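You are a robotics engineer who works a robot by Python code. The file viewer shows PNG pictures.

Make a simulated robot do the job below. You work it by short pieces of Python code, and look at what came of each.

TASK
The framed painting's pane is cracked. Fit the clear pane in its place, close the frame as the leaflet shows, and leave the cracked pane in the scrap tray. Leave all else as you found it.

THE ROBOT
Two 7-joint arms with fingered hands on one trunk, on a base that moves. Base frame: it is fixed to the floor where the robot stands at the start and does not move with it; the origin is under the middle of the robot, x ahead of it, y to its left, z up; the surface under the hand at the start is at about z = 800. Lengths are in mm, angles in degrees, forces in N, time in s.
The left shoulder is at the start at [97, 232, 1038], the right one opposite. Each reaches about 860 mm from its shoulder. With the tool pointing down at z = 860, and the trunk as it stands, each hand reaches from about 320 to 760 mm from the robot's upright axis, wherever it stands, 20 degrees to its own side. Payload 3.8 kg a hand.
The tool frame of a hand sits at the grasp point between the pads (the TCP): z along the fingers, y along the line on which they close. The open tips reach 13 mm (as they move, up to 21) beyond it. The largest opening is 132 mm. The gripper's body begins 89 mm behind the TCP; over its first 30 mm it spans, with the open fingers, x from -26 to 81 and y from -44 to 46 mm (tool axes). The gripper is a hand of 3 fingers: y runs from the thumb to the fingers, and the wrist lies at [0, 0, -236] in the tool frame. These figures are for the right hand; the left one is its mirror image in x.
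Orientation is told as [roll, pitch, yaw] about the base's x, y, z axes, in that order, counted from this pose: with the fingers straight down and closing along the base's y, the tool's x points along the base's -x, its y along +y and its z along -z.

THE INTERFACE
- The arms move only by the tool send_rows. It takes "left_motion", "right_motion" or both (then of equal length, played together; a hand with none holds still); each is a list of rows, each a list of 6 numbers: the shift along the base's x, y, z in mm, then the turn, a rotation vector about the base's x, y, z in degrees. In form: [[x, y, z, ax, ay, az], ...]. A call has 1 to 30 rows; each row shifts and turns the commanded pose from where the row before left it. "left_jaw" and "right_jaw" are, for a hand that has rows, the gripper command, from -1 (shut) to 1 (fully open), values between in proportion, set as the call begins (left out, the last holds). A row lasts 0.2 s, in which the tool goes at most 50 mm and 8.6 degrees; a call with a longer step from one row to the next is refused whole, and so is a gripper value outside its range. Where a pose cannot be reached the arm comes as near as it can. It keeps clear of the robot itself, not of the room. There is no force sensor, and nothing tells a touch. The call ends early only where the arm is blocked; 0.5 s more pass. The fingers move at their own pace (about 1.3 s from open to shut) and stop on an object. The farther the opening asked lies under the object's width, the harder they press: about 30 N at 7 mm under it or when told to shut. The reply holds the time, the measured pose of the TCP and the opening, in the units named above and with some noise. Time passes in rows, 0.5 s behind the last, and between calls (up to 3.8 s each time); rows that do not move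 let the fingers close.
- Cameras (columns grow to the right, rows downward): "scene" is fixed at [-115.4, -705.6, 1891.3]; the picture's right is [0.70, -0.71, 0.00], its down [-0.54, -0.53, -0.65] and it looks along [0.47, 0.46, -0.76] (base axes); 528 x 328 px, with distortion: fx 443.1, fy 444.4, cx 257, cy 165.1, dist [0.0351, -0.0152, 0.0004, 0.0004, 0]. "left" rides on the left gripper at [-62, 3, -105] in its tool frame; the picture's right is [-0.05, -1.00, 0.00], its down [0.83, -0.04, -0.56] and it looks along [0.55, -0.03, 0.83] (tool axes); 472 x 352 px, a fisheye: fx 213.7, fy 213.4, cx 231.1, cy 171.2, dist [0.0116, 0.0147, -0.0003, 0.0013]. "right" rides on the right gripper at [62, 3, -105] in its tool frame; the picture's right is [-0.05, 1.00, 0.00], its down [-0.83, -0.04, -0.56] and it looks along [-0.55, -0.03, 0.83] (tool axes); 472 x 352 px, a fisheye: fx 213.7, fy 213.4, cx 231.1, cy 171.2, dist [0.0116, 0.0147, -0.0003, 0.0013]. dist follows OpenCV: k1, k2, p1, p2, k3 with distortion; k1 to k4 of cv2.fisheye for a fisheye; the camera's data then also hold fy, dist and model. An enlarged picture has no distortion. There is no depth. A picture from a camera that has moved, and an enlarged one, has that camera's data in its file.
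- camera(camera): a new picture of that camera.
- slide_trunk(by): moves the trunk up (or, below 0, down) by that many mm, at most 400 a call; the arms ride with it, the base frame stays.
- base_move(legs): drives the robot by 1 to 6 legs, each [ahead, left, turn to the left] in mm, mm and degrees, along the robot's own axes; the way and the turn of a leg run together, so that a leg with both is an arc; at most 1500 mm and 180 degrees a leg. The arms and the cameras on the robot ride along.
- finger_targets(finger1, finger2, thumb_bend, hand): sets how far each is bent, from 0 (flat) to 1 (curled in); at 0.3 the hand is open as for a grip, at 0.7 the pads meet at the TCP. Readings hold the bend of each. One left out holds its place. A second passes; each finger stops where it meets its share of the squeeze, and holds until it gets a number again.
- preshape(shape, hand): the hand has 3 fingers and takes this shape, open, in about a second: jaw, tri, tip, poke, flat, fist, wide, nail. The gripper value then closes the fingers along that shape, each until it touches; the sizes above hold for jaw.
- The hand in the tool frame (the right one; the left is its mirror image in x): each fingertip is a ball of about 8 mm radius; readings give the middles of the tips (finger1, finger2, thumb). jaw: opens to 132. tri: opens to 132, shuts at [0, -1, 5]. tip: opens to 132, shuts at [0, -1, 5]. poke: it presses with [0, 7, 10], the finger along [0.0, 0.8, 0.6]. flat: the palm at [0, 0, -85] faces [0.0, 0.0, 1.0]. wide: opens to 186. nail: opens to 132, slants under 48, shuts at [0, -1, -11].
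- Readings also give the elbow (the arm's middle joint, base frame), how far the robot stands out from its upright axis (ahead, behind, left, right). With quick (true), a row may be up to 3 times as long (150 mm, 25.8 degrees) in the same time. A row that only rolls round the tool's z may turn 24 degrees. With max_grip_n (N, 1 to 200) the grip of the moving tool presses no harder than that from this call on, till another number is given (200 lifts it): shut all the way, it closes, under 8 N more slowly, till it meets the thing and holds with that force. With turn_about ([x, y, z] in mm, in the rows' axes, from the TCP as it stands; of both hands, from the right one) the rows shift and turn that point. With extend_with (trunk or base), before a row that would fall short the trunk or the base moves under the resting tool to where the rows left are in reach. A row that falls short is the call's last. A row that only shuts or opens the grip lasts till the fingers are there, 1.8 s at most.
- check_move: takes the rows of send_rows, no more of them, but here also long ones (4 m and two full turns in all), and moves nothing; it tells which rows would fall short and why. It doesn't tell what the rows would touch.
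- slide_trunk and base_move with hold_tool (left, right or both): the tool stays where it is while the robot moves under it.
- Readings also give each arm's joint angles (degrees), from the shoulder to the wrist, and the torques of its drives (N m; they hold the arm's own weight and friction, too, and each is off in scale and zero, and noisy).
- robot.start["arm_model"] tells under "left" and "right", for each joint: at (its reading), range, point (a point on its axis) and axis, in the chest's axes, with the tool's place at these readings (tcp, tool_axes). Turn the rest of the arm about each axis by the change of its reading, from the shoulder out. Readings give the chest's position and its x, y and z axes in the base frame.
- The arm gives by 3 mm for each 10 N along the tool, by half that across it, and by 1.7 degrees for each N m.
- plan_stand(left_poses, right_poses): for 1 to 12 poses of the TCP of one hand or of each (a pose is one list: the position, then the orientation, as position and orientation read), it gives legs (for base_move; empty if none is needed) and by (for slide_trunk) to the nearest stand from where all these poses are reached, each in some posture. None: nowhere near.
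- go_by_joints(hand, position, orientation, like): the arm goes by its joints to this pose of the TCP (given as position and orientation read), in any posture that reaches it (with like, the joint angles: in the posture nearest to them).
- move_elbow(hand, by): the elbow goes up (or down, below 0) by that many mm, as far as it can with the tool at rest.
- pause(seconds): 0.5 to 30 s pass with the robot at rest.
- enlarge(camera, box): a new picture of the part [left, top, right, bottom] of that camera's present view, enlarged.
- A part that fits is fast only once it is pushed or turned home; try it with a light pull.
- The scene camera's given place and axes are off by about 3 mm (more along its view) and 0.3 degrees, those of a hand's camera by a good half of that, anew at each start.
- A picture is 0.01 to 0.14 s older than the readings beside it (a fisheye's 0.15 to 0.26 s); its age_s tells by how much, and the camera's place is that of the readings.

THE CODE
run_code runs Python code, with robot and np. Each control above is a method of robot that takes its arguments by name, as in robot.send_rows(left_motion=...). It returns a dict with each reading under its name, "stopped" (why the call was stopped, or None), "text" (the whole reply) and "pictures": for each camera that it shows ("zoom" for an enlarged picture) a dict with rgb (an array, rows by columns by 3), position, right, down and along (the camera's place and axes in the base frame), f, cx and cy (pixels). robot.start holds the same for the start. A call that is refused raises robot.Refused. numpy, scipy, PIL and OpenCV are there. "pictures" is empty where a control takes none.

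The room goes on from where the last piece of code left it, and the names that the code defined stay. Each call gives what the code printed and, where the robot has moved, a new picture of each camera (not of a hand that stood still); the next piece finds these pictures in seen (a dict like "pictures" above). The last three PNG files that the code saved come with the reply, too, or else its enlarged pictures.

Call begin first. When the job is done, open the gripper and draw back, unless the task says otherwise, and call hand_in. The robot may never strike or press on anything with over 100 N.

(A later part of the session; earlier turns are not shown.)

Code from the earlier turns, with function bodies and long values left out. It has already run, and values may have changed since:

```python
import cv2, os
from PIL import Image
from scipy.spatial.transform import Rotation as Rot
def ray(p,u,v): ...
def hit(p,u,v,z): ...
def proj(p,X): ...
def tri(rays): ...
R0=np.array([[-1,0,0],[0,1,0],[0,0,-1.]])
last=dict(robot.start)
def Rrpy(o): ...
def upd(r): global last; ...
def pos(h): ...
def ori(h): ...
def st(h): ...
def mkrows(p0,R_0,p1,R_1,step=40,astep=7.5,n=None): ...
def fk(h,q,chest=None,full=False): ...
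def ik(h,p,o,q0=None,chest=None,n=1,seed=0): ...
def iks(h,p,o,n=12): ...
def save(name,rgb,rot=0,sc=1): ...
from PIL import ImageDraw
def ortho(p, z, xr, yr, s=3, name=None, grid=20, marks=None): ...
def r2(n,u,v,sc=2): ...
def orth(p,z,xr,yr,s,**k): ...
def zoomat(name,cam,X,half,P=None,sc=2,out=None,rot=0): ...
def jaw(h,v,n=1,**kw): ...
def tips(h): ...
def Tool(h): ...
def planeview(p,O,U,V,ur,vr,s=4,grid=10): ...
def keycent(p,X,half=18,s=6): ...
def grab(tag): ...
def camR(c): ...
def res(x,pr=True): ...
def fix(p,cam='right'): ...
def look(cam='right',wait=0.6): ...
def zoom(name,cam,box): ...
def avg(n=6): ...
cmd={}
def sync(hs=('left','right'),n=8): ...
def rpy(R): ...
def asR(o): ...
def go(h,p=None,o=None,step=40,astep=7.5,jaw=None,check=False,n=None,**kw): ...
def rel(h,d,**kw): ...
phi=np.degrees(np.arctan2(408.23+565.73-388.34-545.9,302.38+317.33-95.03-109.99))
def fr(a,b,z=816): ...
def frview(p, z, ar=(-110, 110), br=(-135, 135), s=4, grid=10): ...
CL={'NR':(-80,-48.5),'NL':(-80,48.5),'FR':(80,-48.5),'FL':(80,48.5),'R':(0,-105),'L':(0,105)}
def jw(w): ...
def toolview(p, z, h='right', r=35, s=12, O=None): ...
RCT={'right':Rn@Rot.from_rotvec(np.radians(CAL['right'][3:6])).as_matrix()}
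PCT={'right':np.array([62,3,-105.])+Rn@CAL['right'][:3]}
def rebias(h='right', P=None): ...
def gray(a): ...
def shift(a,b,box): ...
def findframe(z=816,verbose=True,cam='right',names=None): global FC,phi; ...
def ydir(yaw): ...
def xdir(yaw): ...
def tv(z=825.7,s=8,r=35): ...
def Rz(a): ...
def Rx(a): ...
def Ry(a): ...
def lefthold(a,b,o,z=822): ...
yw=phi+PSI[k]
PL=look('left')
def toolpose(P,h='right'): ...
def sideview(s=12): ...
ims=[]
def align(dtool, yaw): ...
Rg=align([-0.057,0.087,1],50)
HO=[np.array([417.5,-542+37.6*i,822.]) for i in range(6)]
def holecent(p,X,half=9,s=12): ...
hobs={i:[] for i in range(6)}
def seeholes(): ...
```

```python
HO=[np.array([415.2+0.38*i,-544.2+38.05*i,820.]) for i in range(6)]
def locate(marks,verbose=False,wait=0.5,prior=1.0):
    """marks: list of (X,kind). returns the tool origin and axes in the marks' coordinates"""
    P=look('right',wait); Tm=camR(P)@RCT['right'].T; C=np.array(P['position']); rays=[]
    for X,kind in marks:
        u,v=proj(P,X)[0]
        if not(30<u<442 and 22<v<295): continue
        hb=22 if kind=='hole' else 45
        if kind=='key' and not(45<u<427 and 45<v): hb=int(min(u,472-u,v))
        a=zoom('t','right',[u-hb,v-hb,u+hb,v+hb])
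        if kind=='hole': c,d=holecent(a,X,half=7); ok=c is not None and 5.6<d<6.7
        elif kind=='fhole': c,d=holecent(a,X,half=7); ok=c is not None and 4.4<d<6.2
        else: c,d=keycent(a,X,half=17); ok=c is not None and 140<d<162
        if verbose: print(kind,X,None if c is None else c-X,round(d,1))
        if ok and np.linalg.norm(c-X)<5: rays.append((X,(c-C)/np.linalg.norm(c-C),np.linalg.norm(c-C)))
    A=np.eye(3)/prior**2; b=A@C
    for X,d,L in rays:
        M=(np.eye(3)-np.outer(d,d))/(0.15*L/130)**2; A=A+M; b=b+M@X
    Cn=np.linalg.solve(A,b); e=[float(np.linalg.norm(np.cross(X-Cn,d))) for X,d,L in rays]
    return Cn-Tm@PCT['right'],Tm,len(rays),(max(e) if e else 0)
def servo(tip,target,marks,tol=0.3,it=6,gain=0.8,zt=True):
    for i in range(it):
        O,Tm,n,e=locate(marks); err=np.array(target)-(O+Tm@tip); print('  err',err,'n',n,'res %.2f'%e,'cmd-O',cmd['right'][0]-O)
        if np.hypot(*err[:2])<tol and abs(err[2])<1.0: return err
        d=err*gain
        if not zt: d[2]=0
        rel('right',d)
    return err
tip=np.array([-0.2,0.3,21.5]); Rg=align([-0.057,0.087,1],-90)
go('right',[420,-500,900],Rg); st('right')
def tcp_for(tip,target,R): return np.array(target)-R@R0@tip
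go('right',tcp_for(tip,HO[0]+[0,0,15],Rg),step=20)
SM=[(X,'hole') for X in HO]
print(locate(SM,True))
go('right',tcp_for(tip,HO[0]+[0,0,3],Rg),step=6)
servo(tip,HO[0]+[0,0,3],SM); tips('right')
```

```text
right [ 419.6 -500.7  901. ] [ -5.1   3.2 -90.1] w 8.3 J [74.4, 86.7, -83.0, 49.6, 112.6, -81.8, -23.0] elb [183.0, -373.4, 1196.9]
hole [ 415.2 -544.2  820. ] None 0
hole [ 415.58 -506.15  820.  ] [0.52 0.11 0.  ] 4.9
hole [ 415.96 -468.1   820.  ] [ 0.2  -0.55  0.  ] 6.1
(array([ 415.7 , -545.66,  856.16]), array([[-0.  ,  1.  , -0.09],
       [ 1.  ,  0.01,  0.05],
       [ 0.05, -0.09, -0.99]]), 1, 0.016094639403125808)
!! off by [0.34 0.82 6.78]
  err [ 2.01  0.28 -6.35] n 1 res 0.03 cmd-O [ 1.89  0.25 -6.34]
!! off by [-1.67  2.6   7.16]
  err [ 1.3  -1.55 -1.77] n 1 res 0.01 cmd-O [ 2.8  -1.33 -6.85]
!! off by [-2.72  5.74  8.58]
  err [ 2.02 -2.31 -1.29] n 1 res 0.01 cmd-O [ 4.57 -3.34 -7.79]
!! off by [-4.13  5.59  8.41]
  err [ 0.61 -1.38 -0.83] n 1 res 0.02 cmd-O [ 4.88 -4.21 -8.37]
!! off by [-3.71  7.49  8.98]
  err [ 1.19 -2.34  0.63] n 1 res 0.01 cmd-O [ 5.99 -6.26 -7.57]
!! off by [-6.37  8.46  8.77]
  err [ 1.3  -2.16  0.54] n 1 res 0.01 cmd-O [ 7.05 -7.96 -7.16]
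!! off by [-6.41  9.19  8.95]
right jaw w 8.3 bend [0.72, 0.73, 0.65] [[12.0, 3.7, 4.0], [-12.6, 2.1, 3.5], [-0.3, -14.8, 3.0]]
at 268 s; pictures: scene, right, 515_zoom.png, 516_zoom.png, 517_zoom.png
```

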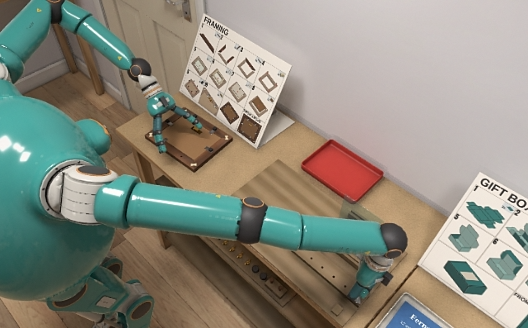

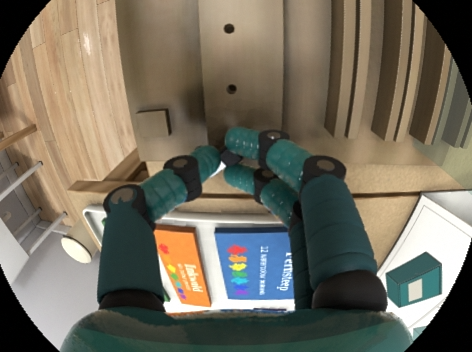

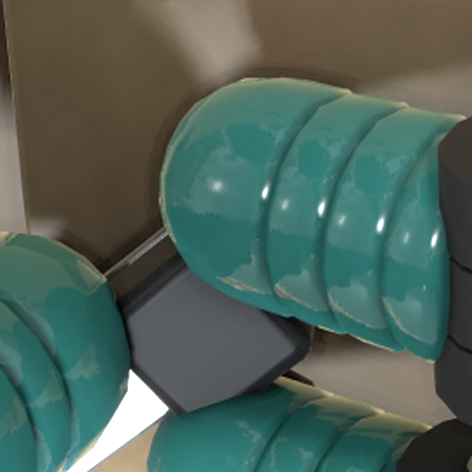

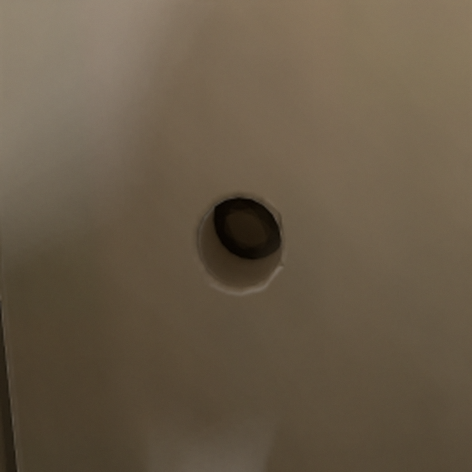

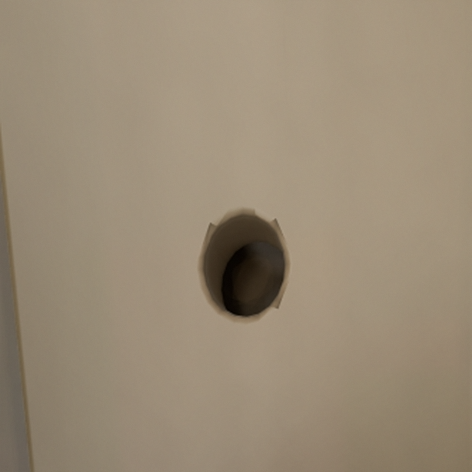

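```python
cmd['right']=[pos('right'),Rrpy(ori('right'))]
go('right',[418,-470,885],Rg); print(pos('right'))
upd(robot.slide_trunk(by=-90,hold_tool='both')); print(last['chest position']); st('right'); st('left')
upd(robot.pause(seconds=0.6)); rebias(); cmd['left']=[pos('left'),Rrpy(ori('left'))]
from scipy.ndimage import gaussian_filter, map_coordinates
def holecent(p,X,half=7,s=10,rads=(3.05,)):
    H=half+1
    im=ortho(p,X[2],(X[0]-H,X[0]+H),(X[1]-H,X[1]+H),s=s).astype(float); g=np.log(im.mean(2)+10)
    gy=gaussian_filter(g,1.5,order=(1,0)); gx=gaussian_filter(g,1.5,order=(0,1))
    th=np.linspace(0,2*np.pi,48,endpoint=False); best=(-1,)
    c0=H*s; rr=np.arange(-(half-3.2)*s,(half-3.2)*s+1,1.0); CX,CY=np.meshgrid(c0+rr,c0+rr)
    for r in rads:
        px=CX[...,None]+r*s*np.cos(th); py=CY[...,None]+r*s*np.sin(th)
        gr=map_coordinates(gx,[py,px],order=1)*np.cos(th)+map_coordinates(gy,[py,px],order=1)*np.sin(th)
        sc=(np.sign(gr)*np.sqrt(np.abs(gr))).mean(-1); i=np.unravel_index(sc.argmax(),sc.shape)
        if sc[i]>best[0]: best=(sc[i],CX[i],CY[i],r)
    sc,cx,cy,r=best; c=np.array([X[0]+H-cy/s,X[1]+H-cx/s,X[2]])
    ring=map_coordinates(im[...,0]-im[...,1],[cy+(r+0.8)*s*np.sin(th),cx+(r+0.8)*s*np.cos(th)],order=1,mode='nearest')
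    holecent.score=sc
    if sc<0.1 or ring.min()<2: return c,0
    return c,2*r
go('right',tcp_for(tip,HO[0]+[0,0,15],Rg),Rg,step=20); print(locate(SM,True))
```

```text
[ 418.3 -469.6  884.2]
[41.0, 152.6, 1073.7]
right [ 417.4 -469.8  884.6] [ -4.9   3.1 -90.4] w 8.1 J [89.2, 107.5, -75.4, 73.2, 111.0, -87.1, -12.5] elb [156.3, -393.6, 1150.9]
left [420.8 158.5 890.7] [-0.4 45.  89.8] w 131.5 J [130.3, 71.1, -109.7, 125.2, -56.8, 21.6, 54.6] elb [330.5, 579.5, 1187.3]
hole [ 415.2 -544.2  820. ] [-0.1  2.6  0. ] 0
hole [ 415.58 -506.15  820.  ] [ 0.7 -0.8  0. ] 6.1
hole [ 415.96 -468.1   820.  ] [ 0.8 -0.7  0. ] 6.1
(array([ 415.25, -545.37,  857.19]), array([[-0.  ,  1.  , -0.09],
       [ 1.  ,  0.01,  0.05],
       [ 0.05, -0.09, -0.99]]), 2, 0.06224315810660689)
at 274 s; pictures: scene, right, 528_zoom.png, 529_zoom.png, 530_zoom.png
```

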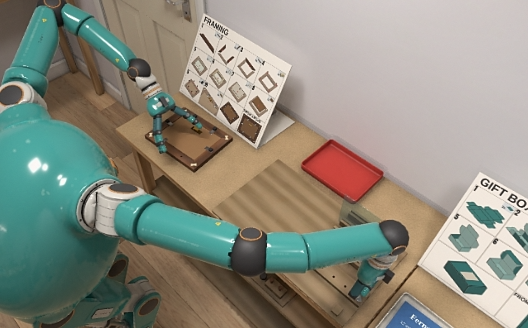

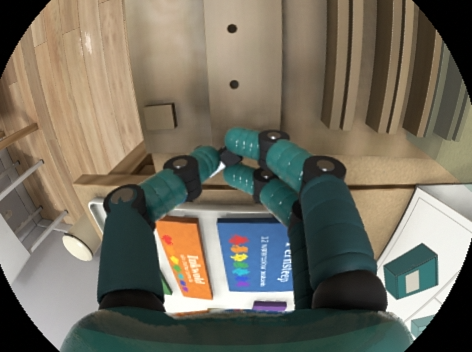

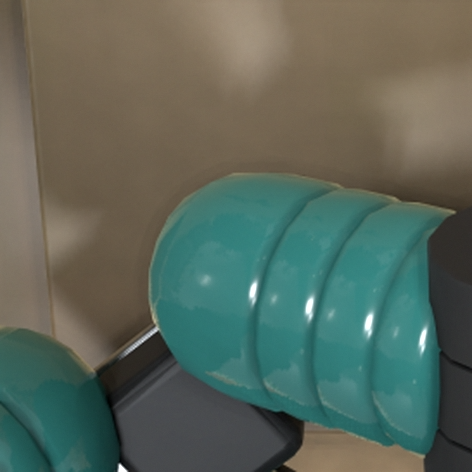

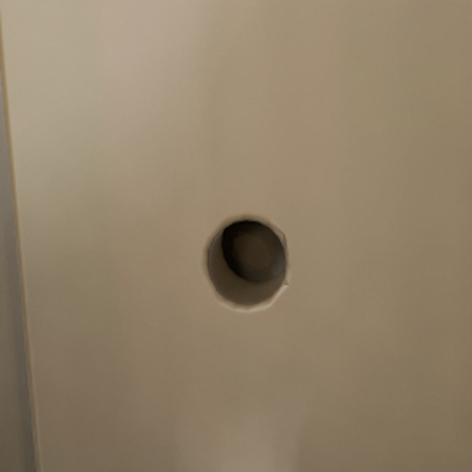

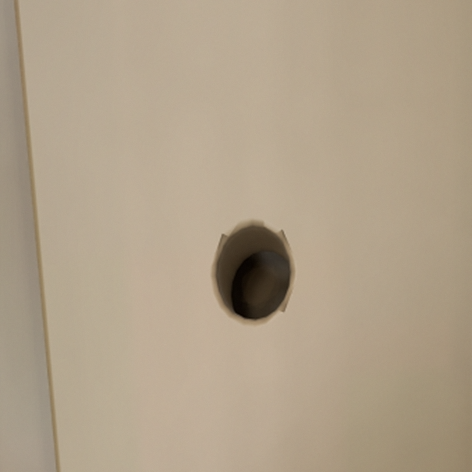

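```python
def knobpic(): return zoom('kp','right',[201,130,261,190])['rgb']
go('right',tcp_for(tip,HO[0]+[0,0,3],Rg),step=6)
servo(tip,HO[0]+[0,0,2.5],SM); k0=knobpic()
for dz in(-2,-1.5,-1.5):
    rel('right',[0,0,dz]); O,Tm,n,e=locate(SM); k1=knobpic(); print(O+Tm@tip-HO[0],'knob',shift(k0,k1,(170,170,330,300)),last['right_joint torques'])
save('a',np.hstack([k0,k1]))
```

```text
err [ 1.18  0.62 -1.25] n 2 res 0.06 cmd-O [ 1.17  0.57 -0.75]
  err [-0.33  0.44 -0.65] n 2 res 0.07 cmd-O [ 0.63  0.88 -1.15]
  err [-0.35  0.58  1.16] n 2 res 0.04 cmd-O [0.32 1.4  0.14]
  err [-0.36  0.36 -0.4 ] n 2 res 0.07 cmd-O [ 0.06  1.59 -0.49]
  err [-0.32  0.41 -0.18] n 2 res 0.05 cmd-O [-0.19  1.93 -0.59]
  err [ 0.47 -0.2  -0.36] n 2 res 0.07 cmd-O [ 0.36  1.67 -0.92]
[-0.4   0.25 -0.51] knob [-0.34  0.09] [5.46, 16.76, 3.22, -2.93, 0.03, 0.02, 0.04]
[-0.46  0.13 -1.36] knob [-0.29  0.09] [5.38, 16.23, 3.29, -2.95, 0.04, 0.02, 0.05]
[-0.44  0.1  -2.97] knob [-0.32  0.1 ] [5.51, 16.53, 3.25, -2.85, 0.04, 0.03, 0.05]
at 284 s; pictures: scene, right, a.png
```

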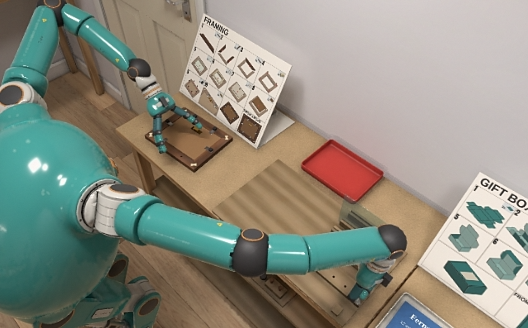

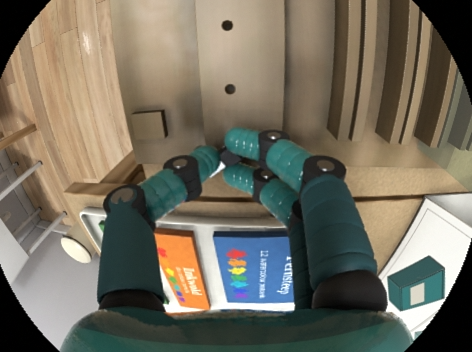

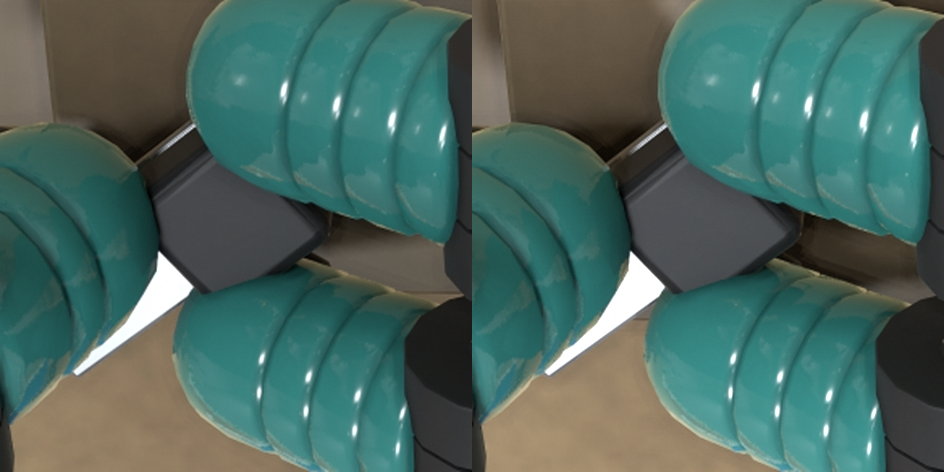

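```python
for dz in(-2,-1.5):
    rel('right',[0,0,dz]); O,Tm,n,e=locate(SM); k1=knobpic(); print(O+Tm@tip-HO[0],'knob',shift(k0,k1,(170,170,330,300)),last['right_joint torques'])
jaw('right',jw(22)); look(); i1=tv(829.6)
rel('right',[0,0,25],step=8); P=look(); a=zoomat('t','right',HO[0]+[0,0,5],35,P)
save('a',np.hstack([i1,cv2.resize(a['rgb'],(560,560))]))
```

```text
[-0.51  0.17 -5.19] knob [-0.29  0.07] [5.53, 16.67, 3.28, -2.93, 0.01, 0.04, 0.04]
[-0.45  0.16 -7.51] knob [-0.29  0.09] [5.49, 16.76, 3.33, -3.0, 0.03, 0.02, 0.04]
at 289 s; pictures: scene, right, a.png
```

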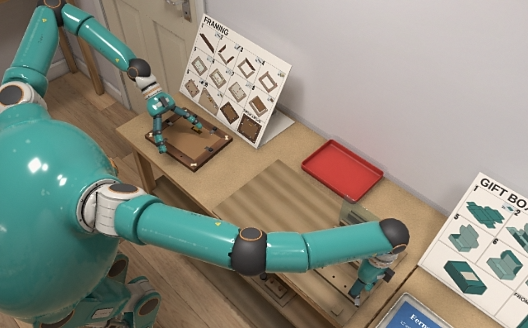

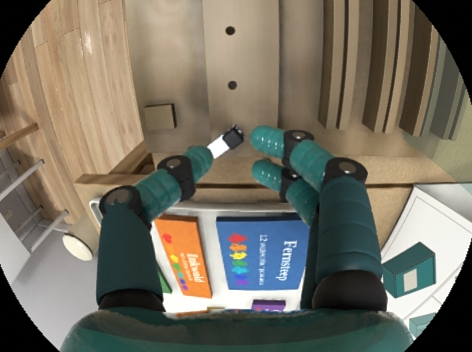

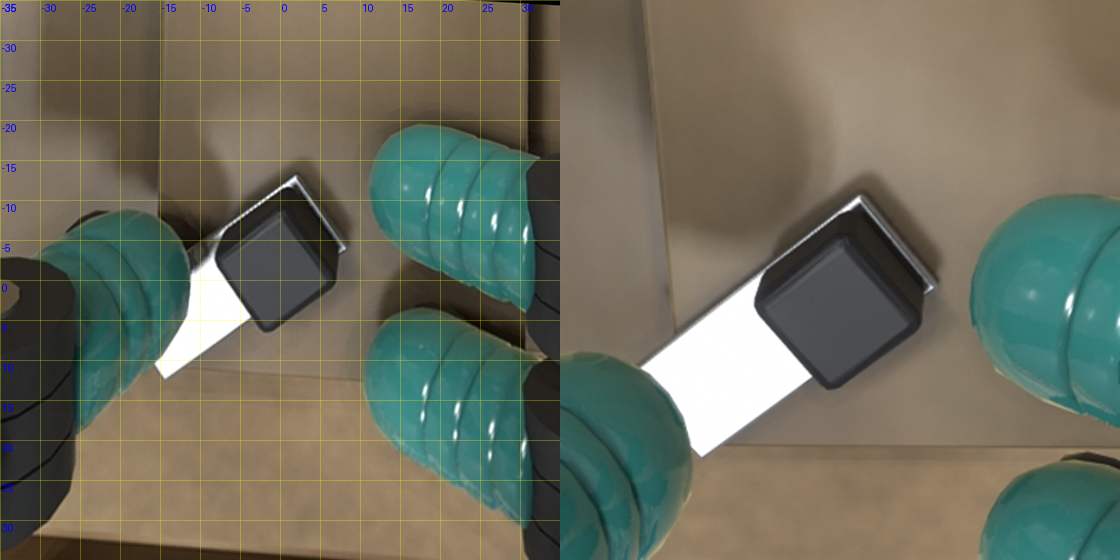

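```python
def spheres(h,p,R,w=20,elbow=None):
    m=1 if h=='right' else -1; y=w/2+8
    L=[((0,-y,4),9),((0,-y-11,-15),11),((0,-43-0.45*(y-10),-41),12),((0,-36-0.2*(y-10),-65),11),((0,0,-112),48),((0,0,-160),42),((0,0,-200),42),((0,0,-236),48),((62*m,3,-105),22),((42*m,0,-125),20)]
    for x in(-12,12): L+=[((x,y,5),8),((x,y+13,-15),10),((x,35+0.55*(y-10),-43),11),((x,32+0.25*(y-10),-65),10)]
    Tm=asR(R)@R0; S_=[(np.array(p)+Tm@np.array(c,float),r) for c,r in L]
    if elbow is not None:
        W=S_[7][0]; S_+=[(W+(np.array(elbow)-W)*t,50) for t in(0.2,0.4,0.6,0.8,1)]
    return S_
def clear(pl,Rl,pr,Rr,wl=0,wr=26,arms=True):
    el=er=None
    if arms: el=ik('left',np.array(pl,float),asR(Rl))[0]; er=ik('right',np.array(pr,float),asR(Rr))[0]
    A=spheres('left',pl,Rl,wl,el[3] if arms else None); B=spheres('right',pr,Rr,wr,er[3] if arms else None)
    d=min((np.linalg.norm(a-b)-ra-rb,i,j) for i,(a,ra) in enumerate(A) for j,(b,rb) in enumerate(B))
    return (round(d[0]),d[1],d[2])+((round(el[0]),round(el[1]),round(er[0]),round(er[1])) if arms else ())
PSI={'NR':45,'NL':45,'FR':-45,'FL':-45,'R':-135,'L':-45}
HOLD={'FR':(0,50,'A'),'R':(-10,35,'A'),'NL':(20,62,'A'),'FL':(-15,10,'B'),'L':(-25,5,'B')}
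def holdR(t): return Rz(phi)@Rx(-35) if t=='A' else Rz(phi-90)@Rx(35)
for k,(a,b,t) in HOLD.items(): print(k,clear(fr(a,b,826),holdR(t),fr(*CL[k],831),Rz(phi+PSI[k])))
rel('right',[0,0,30]); go('right',[410,-300,900],[0,0,-45])
jaw('left',-1); go('left',[440,380,900],[-35,0,phi]); st('left')
go('right',[400,170,900],[0,0,5],jaw=1); P=findframe()
a=zoomat('t','right',fr(-80,-48.5),22,P,out='a'); print(holecent(a,fr(-80,-48.5),rads=np.arange(2.2,3.2,0.05)),fr(-80,-48.5))
```

```text
FR (43, 2, 8, 0, 30, 0, 33)
R (75, 2, 2, 0, 27, 0, 38)
NL (33, 4, 4, 0, 34, 0, 37)
FL (35, 15, 2, 0, 12, 0, 32)
L (19, 19, 18, 0, 12, 0, 33)
left [439.3 380.7 899.6] [-35.   -0.1   4.3] w 0.2 J [109.4, 101.8, -87.4, 119.3, -50.9, 54.3, -57.7] elb [191.4, 686.1, 1157.5]
NR [408.95  95.28 816.  ] 149
NL [394.15 304.03 816.  ] 150
FR [567.3  108.51 816.  ] 149
FL [552.54 317.38 816.  ] 152
frame [480.73 206.3 ] 4.32 n 4 scale 1.0051
(array([403.92, 151.21, 816.  ]), np.float64(5.399999999999997)) [404.62 151.91 816.  ]
at 304 s; pictures: scene, right, left, a.png
```

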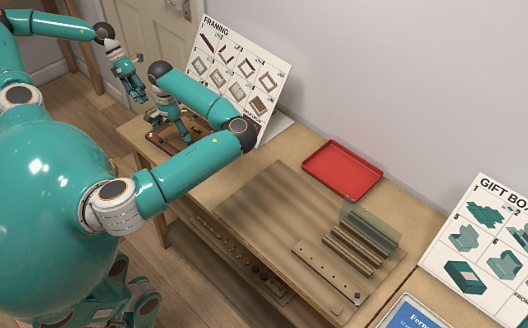

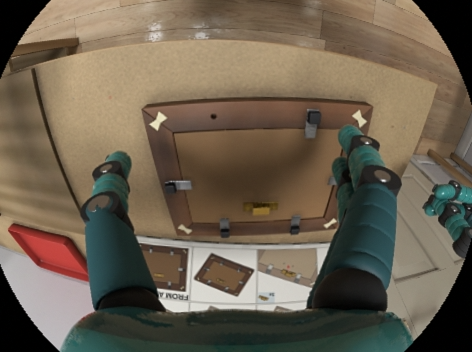

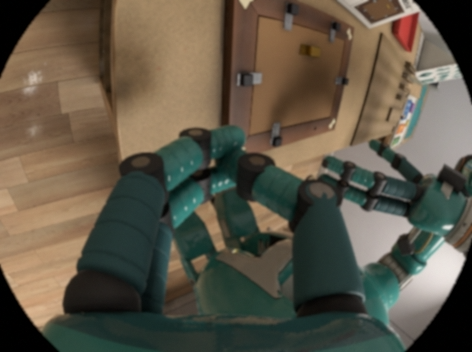

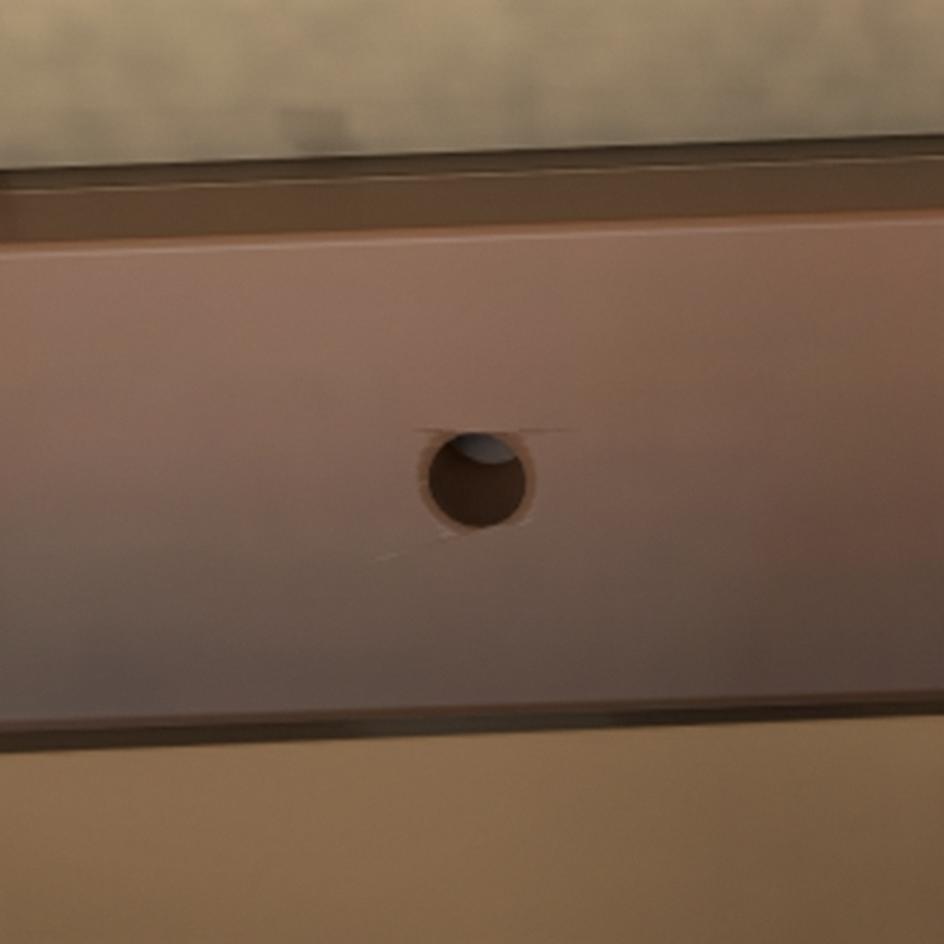

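```python
def knobcent(p,X,half=13,s=8):
    im=ortho(p,X[2],(X[0]-half,X[0]+half),(X[1]-half,X[1]+half),s=s).astype(int)
    im=cv2.GaussianBlur(im.astype(np.uint8),(5,5),1).astype(int)
    m=((np.abs(im[...,0]-im[...,2])<10)&(np.abs(im[...,1]-im[...,0])<10)&(im[...,1]<92)).astype(np.uint8)
    m=cv2.morphologyEx(m,cv2.MORPH_CLOSE,np.ones((7,7))); m=cv2.morphologyEx(m,cv2.MORPH_OPEN,np.ones((15,15)))
    cs,_=cv2.findContours(m,cv2.RETR_EXTERNAL,cv2.CHAIN_APPROX_NONE)
    if not cs: return None,0
    c=cv2.convexHull(max(cs,key=cv2.contourArea)); M=cv2.moments(c)
    return np.array([X[0]+half-M['m01']/M['m00']/s,X[1]+half-M['m10']/M['m00']/s,X[2]]),M['m00']/s/s
def centre_on_knob(X,yw,off=3,n=3):
    for i in range(n):
        P=look(); a=zoomat('t','right',X,35,P); c,ar=knobcent(a,X); Tm=camR(P)@RCT['right'].T; O=np.array(P['position'])-Tm@PCT['right']
        if c is None or not 150<ar<230: print('knob?',c,ar); return False
        e=(c-off*ydir(yw)-O); e[2]=0; print('  knob',c,'area %.0f'%ar,'err',e,'z',O[2].round(1))
        if np.linalg.norm(e)<0.6: return True
        if np.linalg.norm(e)>5: return False
        rel('right',e*0.85)
    return True
def prep(k):
    global yw
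    a,b,t=HOLD[k]; lefthold(a,b,holdR(t))
    yw=phi+PSI[k]
    go('right',fr(*CL[k],865)-3*ydir(yw),Rz(yw),jaw=jw(24))
    go('right',fr(*CL[k],837)-3*ydir(yw),step=10)
    ok=centre_on_knob(fr(*CL[k],821.6),yw)
    if ok:
        rel('right',[0,0,830.5-cmd['right'][0][2]],step=3); look(); st('right')
    save('a',tv())
go('right',[470,60,900],[0,0,-70]); go('right',[485,80,890],[0,0,phi-135])
prep('R')
```

```text
knob? [488.61 101.05 821.6 ] 147.375
at 315 s; pictures: scene, right, left, a.png
```

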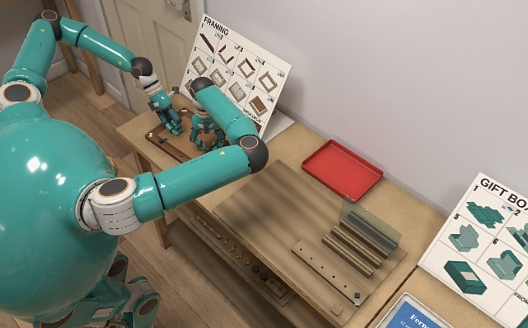

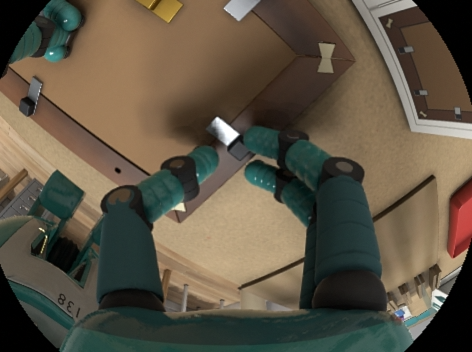

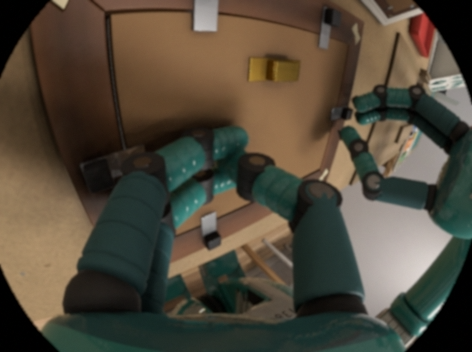

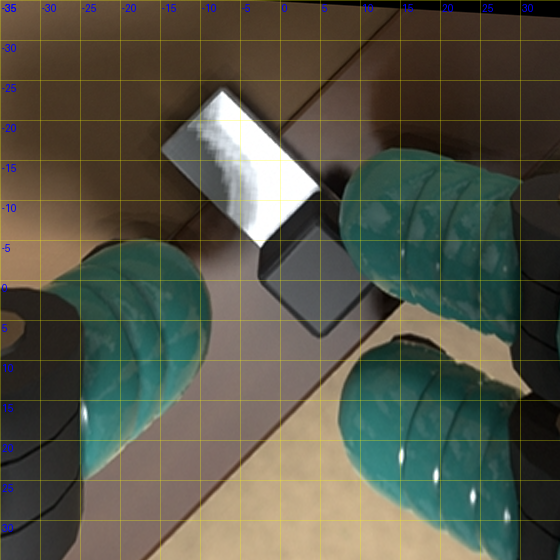

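```python
tips('right'); jaw('right',jw(28)); look(); tips('right')
def down_on(k):
    ok=centre_on_knob(fr(*CL[k],821.6),yw)
    if ok: rel('right',[0,0,830.5-cmd['right'][0][2]],step=3); look(); st('right')
    save('a',tv()); return ok
down_on('R')
```

```text
right jaw w 21.9 bend [0.63, 0.63, 0.63] [[11.8, 18.7, 4.7], [-11.7, 19.0, 6.1], [-0.2, -20.0, 4.3]]
right jaw w 26.7 bend [0.62, 0.62, 0.62] [[11.7, 22.7, 5.7], [-12.1, 21.5, 5.5], [-0.5, -22.5, 4.6]]
knob? [489.69  99.31 821.6 ] 289.53125
at 316 s; pictures: scene, right, a.png
```

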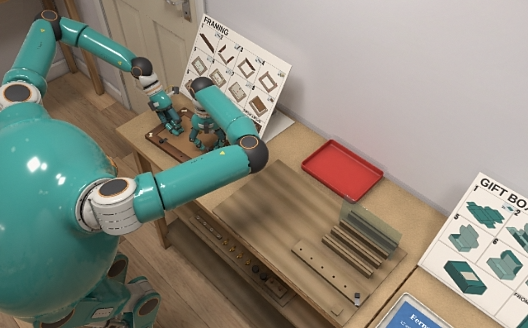

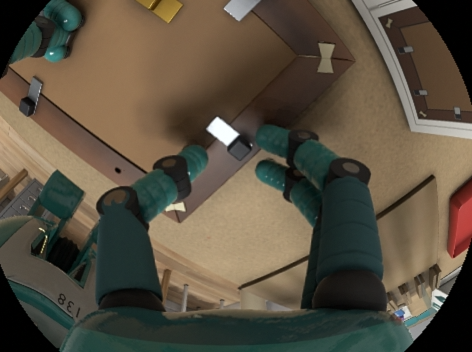

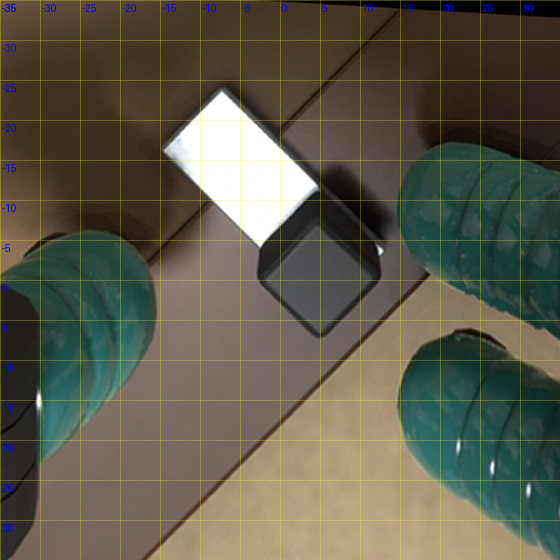

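```python
def clipmodel():
    pts=[];tan=[]
    def seg(a,b,n): 
        a=np.array(a,float);b=np.array(b,float)
        for t in np.linspace(0,1,n): pts.append(a+(b-a)*t); tan.append((b-a)/np.linalg.norm(b-a))
    h=5.75;z=9.1
    seg((-4,h,z),(4,h,z),7);seg((-4,-h,z),(4,-h,z),7);seg((h,-4,z),(h,4,z),7);seg((-h,-4,z),(-h,4,z),7)
    seg((11,6,1.2),(23,6,1.2),9);seg((11,-6,1.2),(23,-6,1.2),9);seg((24,-5,1.2),(24,5,1.2),12)
    return np.array(pts),np.array(tan)
CM=clipmodel()
def edgefit(p,model,X,yaw,rng=4,yr=0,out=None,stepy=1.5):
    g=np.log(np.asarray(p['rgb']).astype(float)+12); sg=2.0
    gx=[gaussian_filter(g[...,i],sg,order=(0,1)) for i in range(3)]; gy=[gaussian_filter(g[...,i],sg,order=(1,0)) for i in range(3)]
    def score(D,ya):
        Rm=Rz(ya); Q=model[0]@Rm.T+X; uv=proj(p,Q); t=proj(p,Q+0.5*model[1]@Rm.T)-uv; t/=np.linalg.norm(t,axis=1)[:,None]
        jx=proj(p,Q+[1,0,0])-uv; jy=proj(p,Q+[0,1,0])-uv
        U=uv[None]+D[:,0,None,None]*jx[None]+D[:,1,None,None]*jy[None]; co=[U[...,1],U[...,0]]
        v=sum((map_coordinates(gx[i],co,order=1)*(-t[:,1])+map_coordinates(gy[i],co,order=1)*t[:,0])**2 for i in range(3))
        return (v**0.25).mean(1)
    r=np.arange(-rng,rng+0.01,0.25); D=np.array([(a,b) for a in r for b in r]); best=(-1,)
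    for ya in yaw+np.arange(-yr,yr+0.01,stepy):
        sc=score(D,ya); i=sc.argmax()
        if sc[i]>best[0]: best=(sc[i],D[i],ya)
    c=np.array(X,float)+np.r_[best[1],0]
    if out:
        I=Image.fromarray(np.asarray(p['rgb']).astype(np.uint8)); d=ImageDraw.Draw(I)
        for u,v in proj(p,model[0]@Rz(best[2]).T+c): d.ellipse([u-1,v-1,u+1,v+1],fill=(255,0,0))
        I.save(out+'.png')
    return c,best[2],best[0]
TD={'NR':0,'NL':0,'FR':180,'FL':180,'R':90,'L':-90}
def centre_on_clip(X,tyaw,yw,off=3,n=3,yr=3):
    for i in range(n):
        P=look(); a=zoomat('t','right',X+Rz(tyaw)@[8,0,4],45,P); c,ya,sc=edgefit(a,CM,X,tyaw,yr=yr,out='b'); Tm=camR(P)@RCT['right'].T; O=np.array(P['position'])-Tm@PCT['right']
        e=(c-off*ydir(yw)-O); e[2]=0; print('  clip',c,round(ya,1),'score %.2f'%sc,'err',e,'z',O[2].round(1))
        if sc<0.15 or np.linalg.norm(e)>5: return False
        if np.linalg.norm(e)<0.6: return True
        rel('right',e*0.85)
    return True
def down_on(k):
    ok=centre_on_clip(fr(*CL[k]),phi+TD[k],yw)
    if ok: rel('right',[0,0,830.5-cmd['right'][0][2]],step=3); look(); st('right')
    save('a',tv()); return ok
down_on('R')
```

```text
clip [487.4   99.85 816.  ] 94.3 score 0.46 err [ 1.45 -1.32  0.  ] z 838.2
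  clip [489.4  100.35 816.  ] 94.3 score 0.45 err [-0.22  0.21  0.  ] z 836.6
right [489.5 102.5 831.1] [  -0.1    0.  -130.4] w 26.7 J [108.8, 46.5, -75.6, 100.0, 89.9, -86.8, 117.5] elb [393.9, -180.0, 1084.1]
at 320 s; pictures: scene, right, b.png, a.png
```

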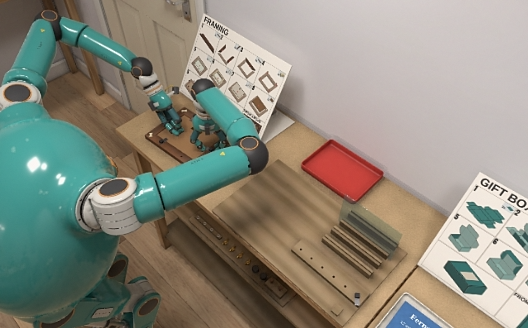

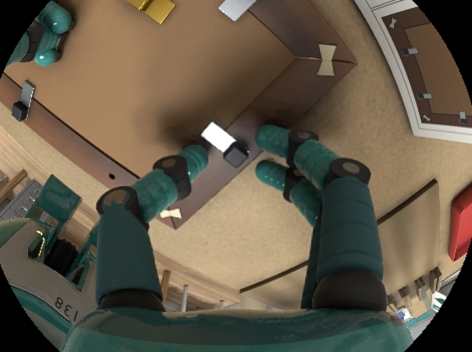

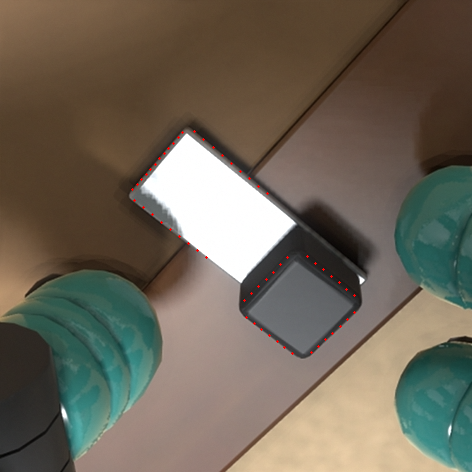

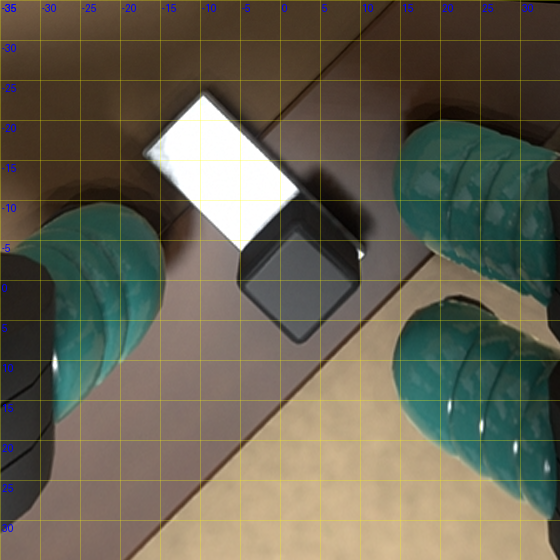

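```python
def span():
    f=np.array(last['right_fingertips']); return (f[0,1]+f[1,1])/2-f[2,1]
def pull(n=4,g=200):
    jaw('right',-1,max_grip_n=g); print(pos('right'),last['right_joint torques'],last['right_fingertips'],'span %.1f'%span())
    for i in range(n):
        rel('right',[0,0,3],step=3); print(cmd['right'][0][2].round(1),pos('right'),last['right_joint torques'],last['right_fingertips'],'span %.1f'%span(),pos('left')[2])
        if span()<13: print('slipped'); break
    look(); save('a',np.hstack([tv(cmd['right'][0][2]-4.5),cv2.resize(knobpic(),(560,560))]))
pull()
```

```text
[487.8 103.3 830.7] [12.24, 7.0, 4.71, -0.85, -0.2, -0.39, -0.01] [[11.5, 5.7, 5.5], [-12.3, 9.2, 4.3], [0.0, -10.8, 3.3]] span 18.2
833.5 [488.1 104.8 833.2] [13.06, 7.75, 5.57, 0.08, -0.11, -0.57, 0.06] [[11.5, 5.7, 5.5], [-12.3, 9.2, 4.3], [-0.5, -10.0, 3.6]] span 17.4 825.6
836.5 [488.6 102.4 836.1] [12.48, 4.98, 6.1, 1.28, 0.33, 0.96, 0.02] [[12.0, -0.6, 0.9], [-12.3, 3.9, 2.6], [0.6, 0.4, -1.8]] span 1.2 825.9
slipped
at 324 s; pictures: scene, right, a.png
```

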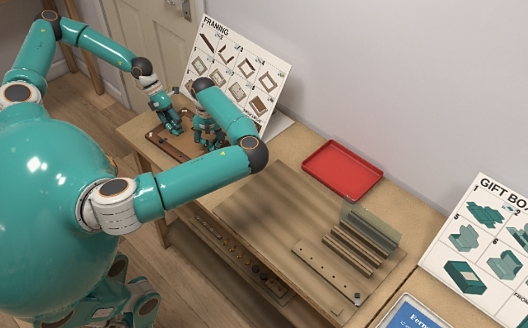

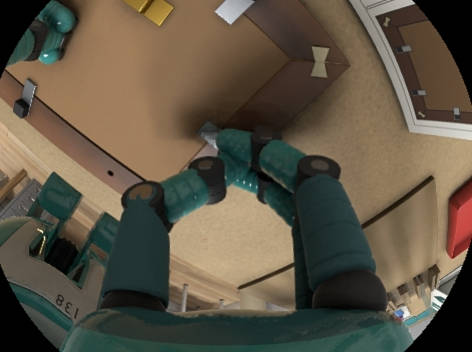

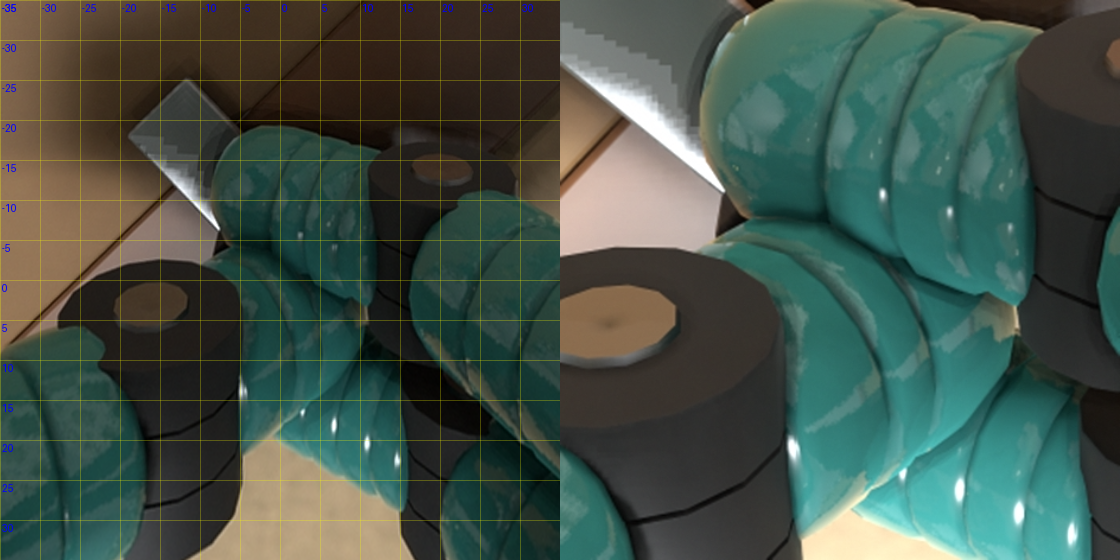

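```python
rel('right',[0,0,6],step=3); jaw('right',jw(28)); look()
print(centre_on_clip(fr(*CL['R']),phi+90,yw,yr=12)); save('a',tv())
```

```text
clip [487.15 100.1  816.  ] 92.8 score 0.44 err [-3.74 -0.1   0.  ] z 843.0
  clip [485.4 100.6 816. ] 92.8 score 0.44 err [-0.2  -0.01  0.  ] z 844.1
True
at 329 s; pictures: scene, right, b.png, a.png
```

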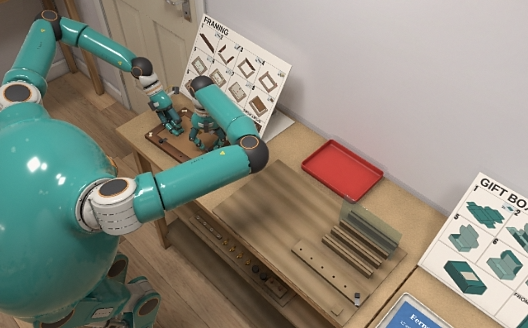

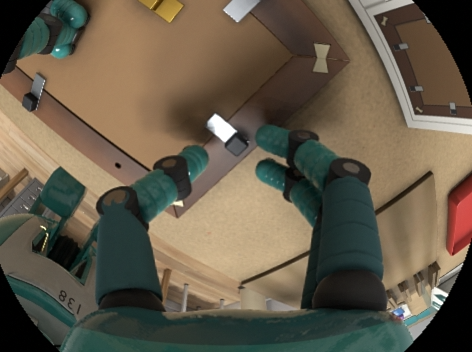

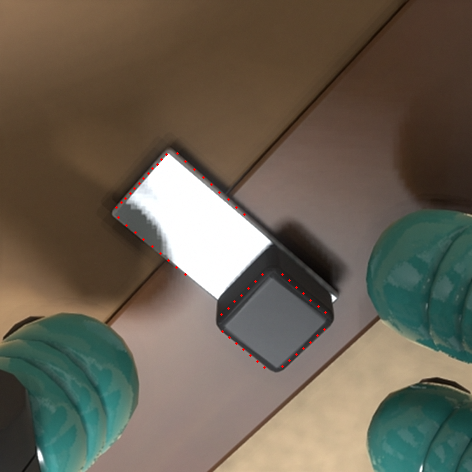

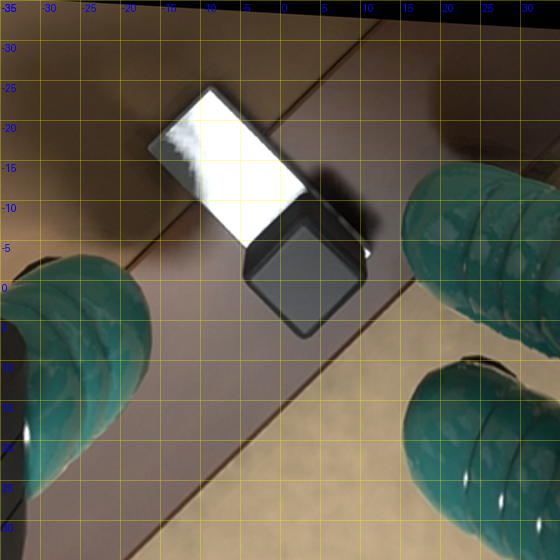

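```python
def leanR(nyaw,beta,s_=-1,h='right'):
    """lean toward world direction nyaw; pinch line thumb->finger(x=12*s_) level"""
    nw=np.array([np.cos(np.radians(nyaw)),np.sin(np.radians(nyaw)),0]); up=np.array([0,0,1.]); b=np.radians(beta)
    nt=np.array([s_*23,-12,0])/np.hypot(23,12); lt=np.array([s_*12,23,0])/np.hypot(23,12); zt=np.array([0,0,1.])
    n2=np.cos(b)*nw-np.sin(b)*up; z2=-np.cos(b)*up-np.sin(b)*nw; l2=s_*np.cross(z2,n2)
    Tm=np.array([n2,l2,z2]).T@np.array([nt,lt,zt]); return Tm@R0
PC=np.array([-6,-3.5,4.6])
rel('right',[0,0,30],step=15); rel('left',[0,0,25],step=10)
go('right',[470,90,890],[0,0,-80]); findframe()
Rg=leanR(phi-90,55); print(rpy(Rg),np.linalg.det(Rg))
pg=tcp_for(PC,fr(*CL['R'],825),Rg); print(clear(fr(-10,10,826),holdR('A'),pg,Rg)); go('right',pg+[0,0,30],Rg,check=True)
print(sorted([round(c[2]-r,1) for c,r in spheres('right',pg,Rg,10)])[:8])
```

```text
NR [407.8   96.12 816.  ] 147
FR [566.12 106.92 816.  ] 148
frame [479.87 205.38] 3.9 n 2 scale 1.003
[ 33.45  46.57 -43.81] 1.0000000000000004
(76, 1, 14, 0, 28, 0, 41)
every row is in reach
[np.float64(817.1), np.float64(818.7), np.float64(821.8), np.float64(828.0), np.float64(833.1), np.float64(836.1), np.float64(845.7), np.float64(849.6)]
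at 336 s; pictures: scene, right, left, 686_zoom.png, 687_zoom.png
```

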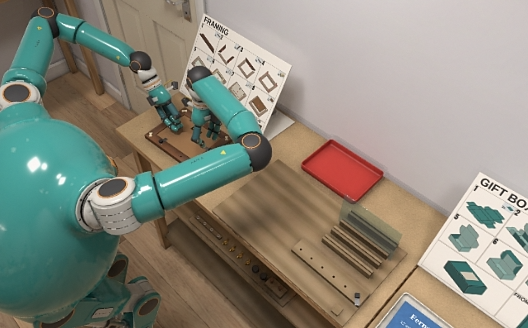

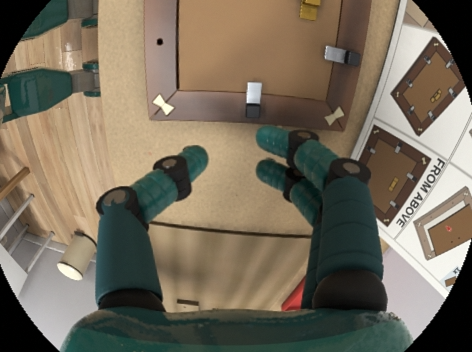

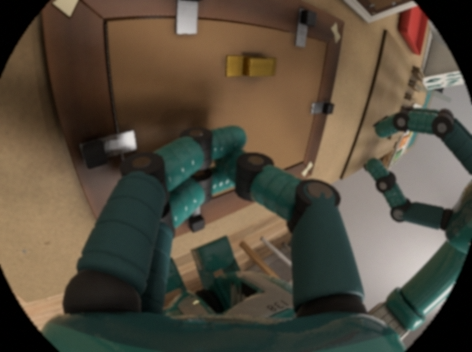

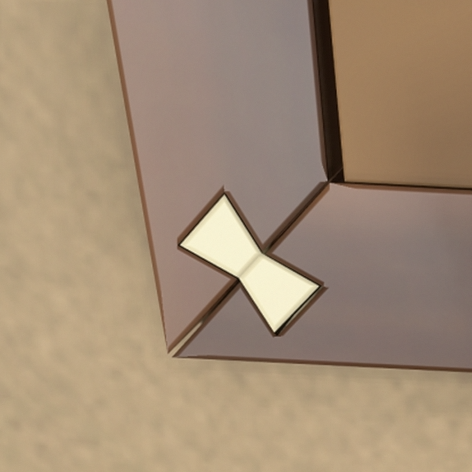

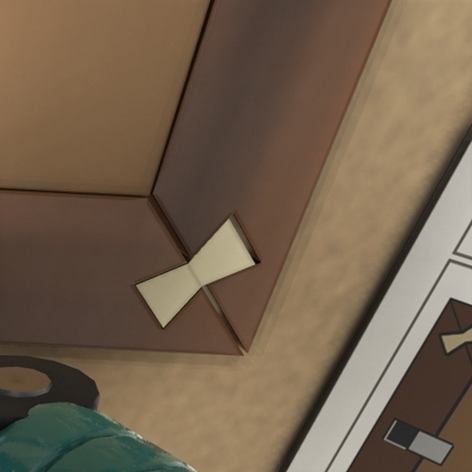

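```python
lefthold(-10,12,holdR('A'),z=814); look(); print(pos('left'),last['left_joint torques'])
jaw('right',jw(17)); go('right',pg+[0,0,35],Rg); go('right',pg+[0,0,14],step=8); look(); tips('right')
def balls(O,Tm,h='right'): return [O+Tm@np.array(t) for t in last[h+'_fingertips']]
def lean_view(k,X=None,tyaw=None):
    X=fr(*CL[k]) if X is None else X; tyaw=phi+TD[k] if tyaw is None else tyaw
    P=look(); a=zoomat('t','right',X+Rz(tyaw)@[5,0,4],50,P); c,ya,sc=edgefit(a,CM,X,tyaw,yr=3,out='b')
    Tm=camR(P)@RCT['right'].T; O=np.array(P['position'])-Tm@PCT['right']
    B=[Rz(-ya)@(b-c) for b in balls(O,Tm)]; print('clip',c,round(ya,1),'%.2f'%sc,'balls in clip axes',*B,'PC',Rz(-ya)@(O+Tm@PC-c),last['right_joint torques'])
    return c,ya,O,Tm
c,ya,O,Tm=lean_view('R')
```

```text
!! off by [0.62 2.03 9.3 ]
[469.7 218.6 823.4] [5.91, -0.09, -0.41, -0.66, -1.04, 0.7, -0.19]
right jaw w 15.8 bend [0.65, 0.65, 0.65] [[12.0, 17.2, 5.0], [-11.2, 16.0, 5.1], [0.1, -18.6, 4.0]]
clip [486.27 100.37 816.  ] 93.9 0.31 balls in clip axes [ 14.49 -10.22  43.97] [  2.45 -20.02  26.68] [-2.23 15.84 22.38] PC [-0.68 -0.36 23.34] [9.44, 10.76, 5.04, 2.41, 0.38, 0.72, 0.04]
at 348 s; pictures: scene, right, left, b.png
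```

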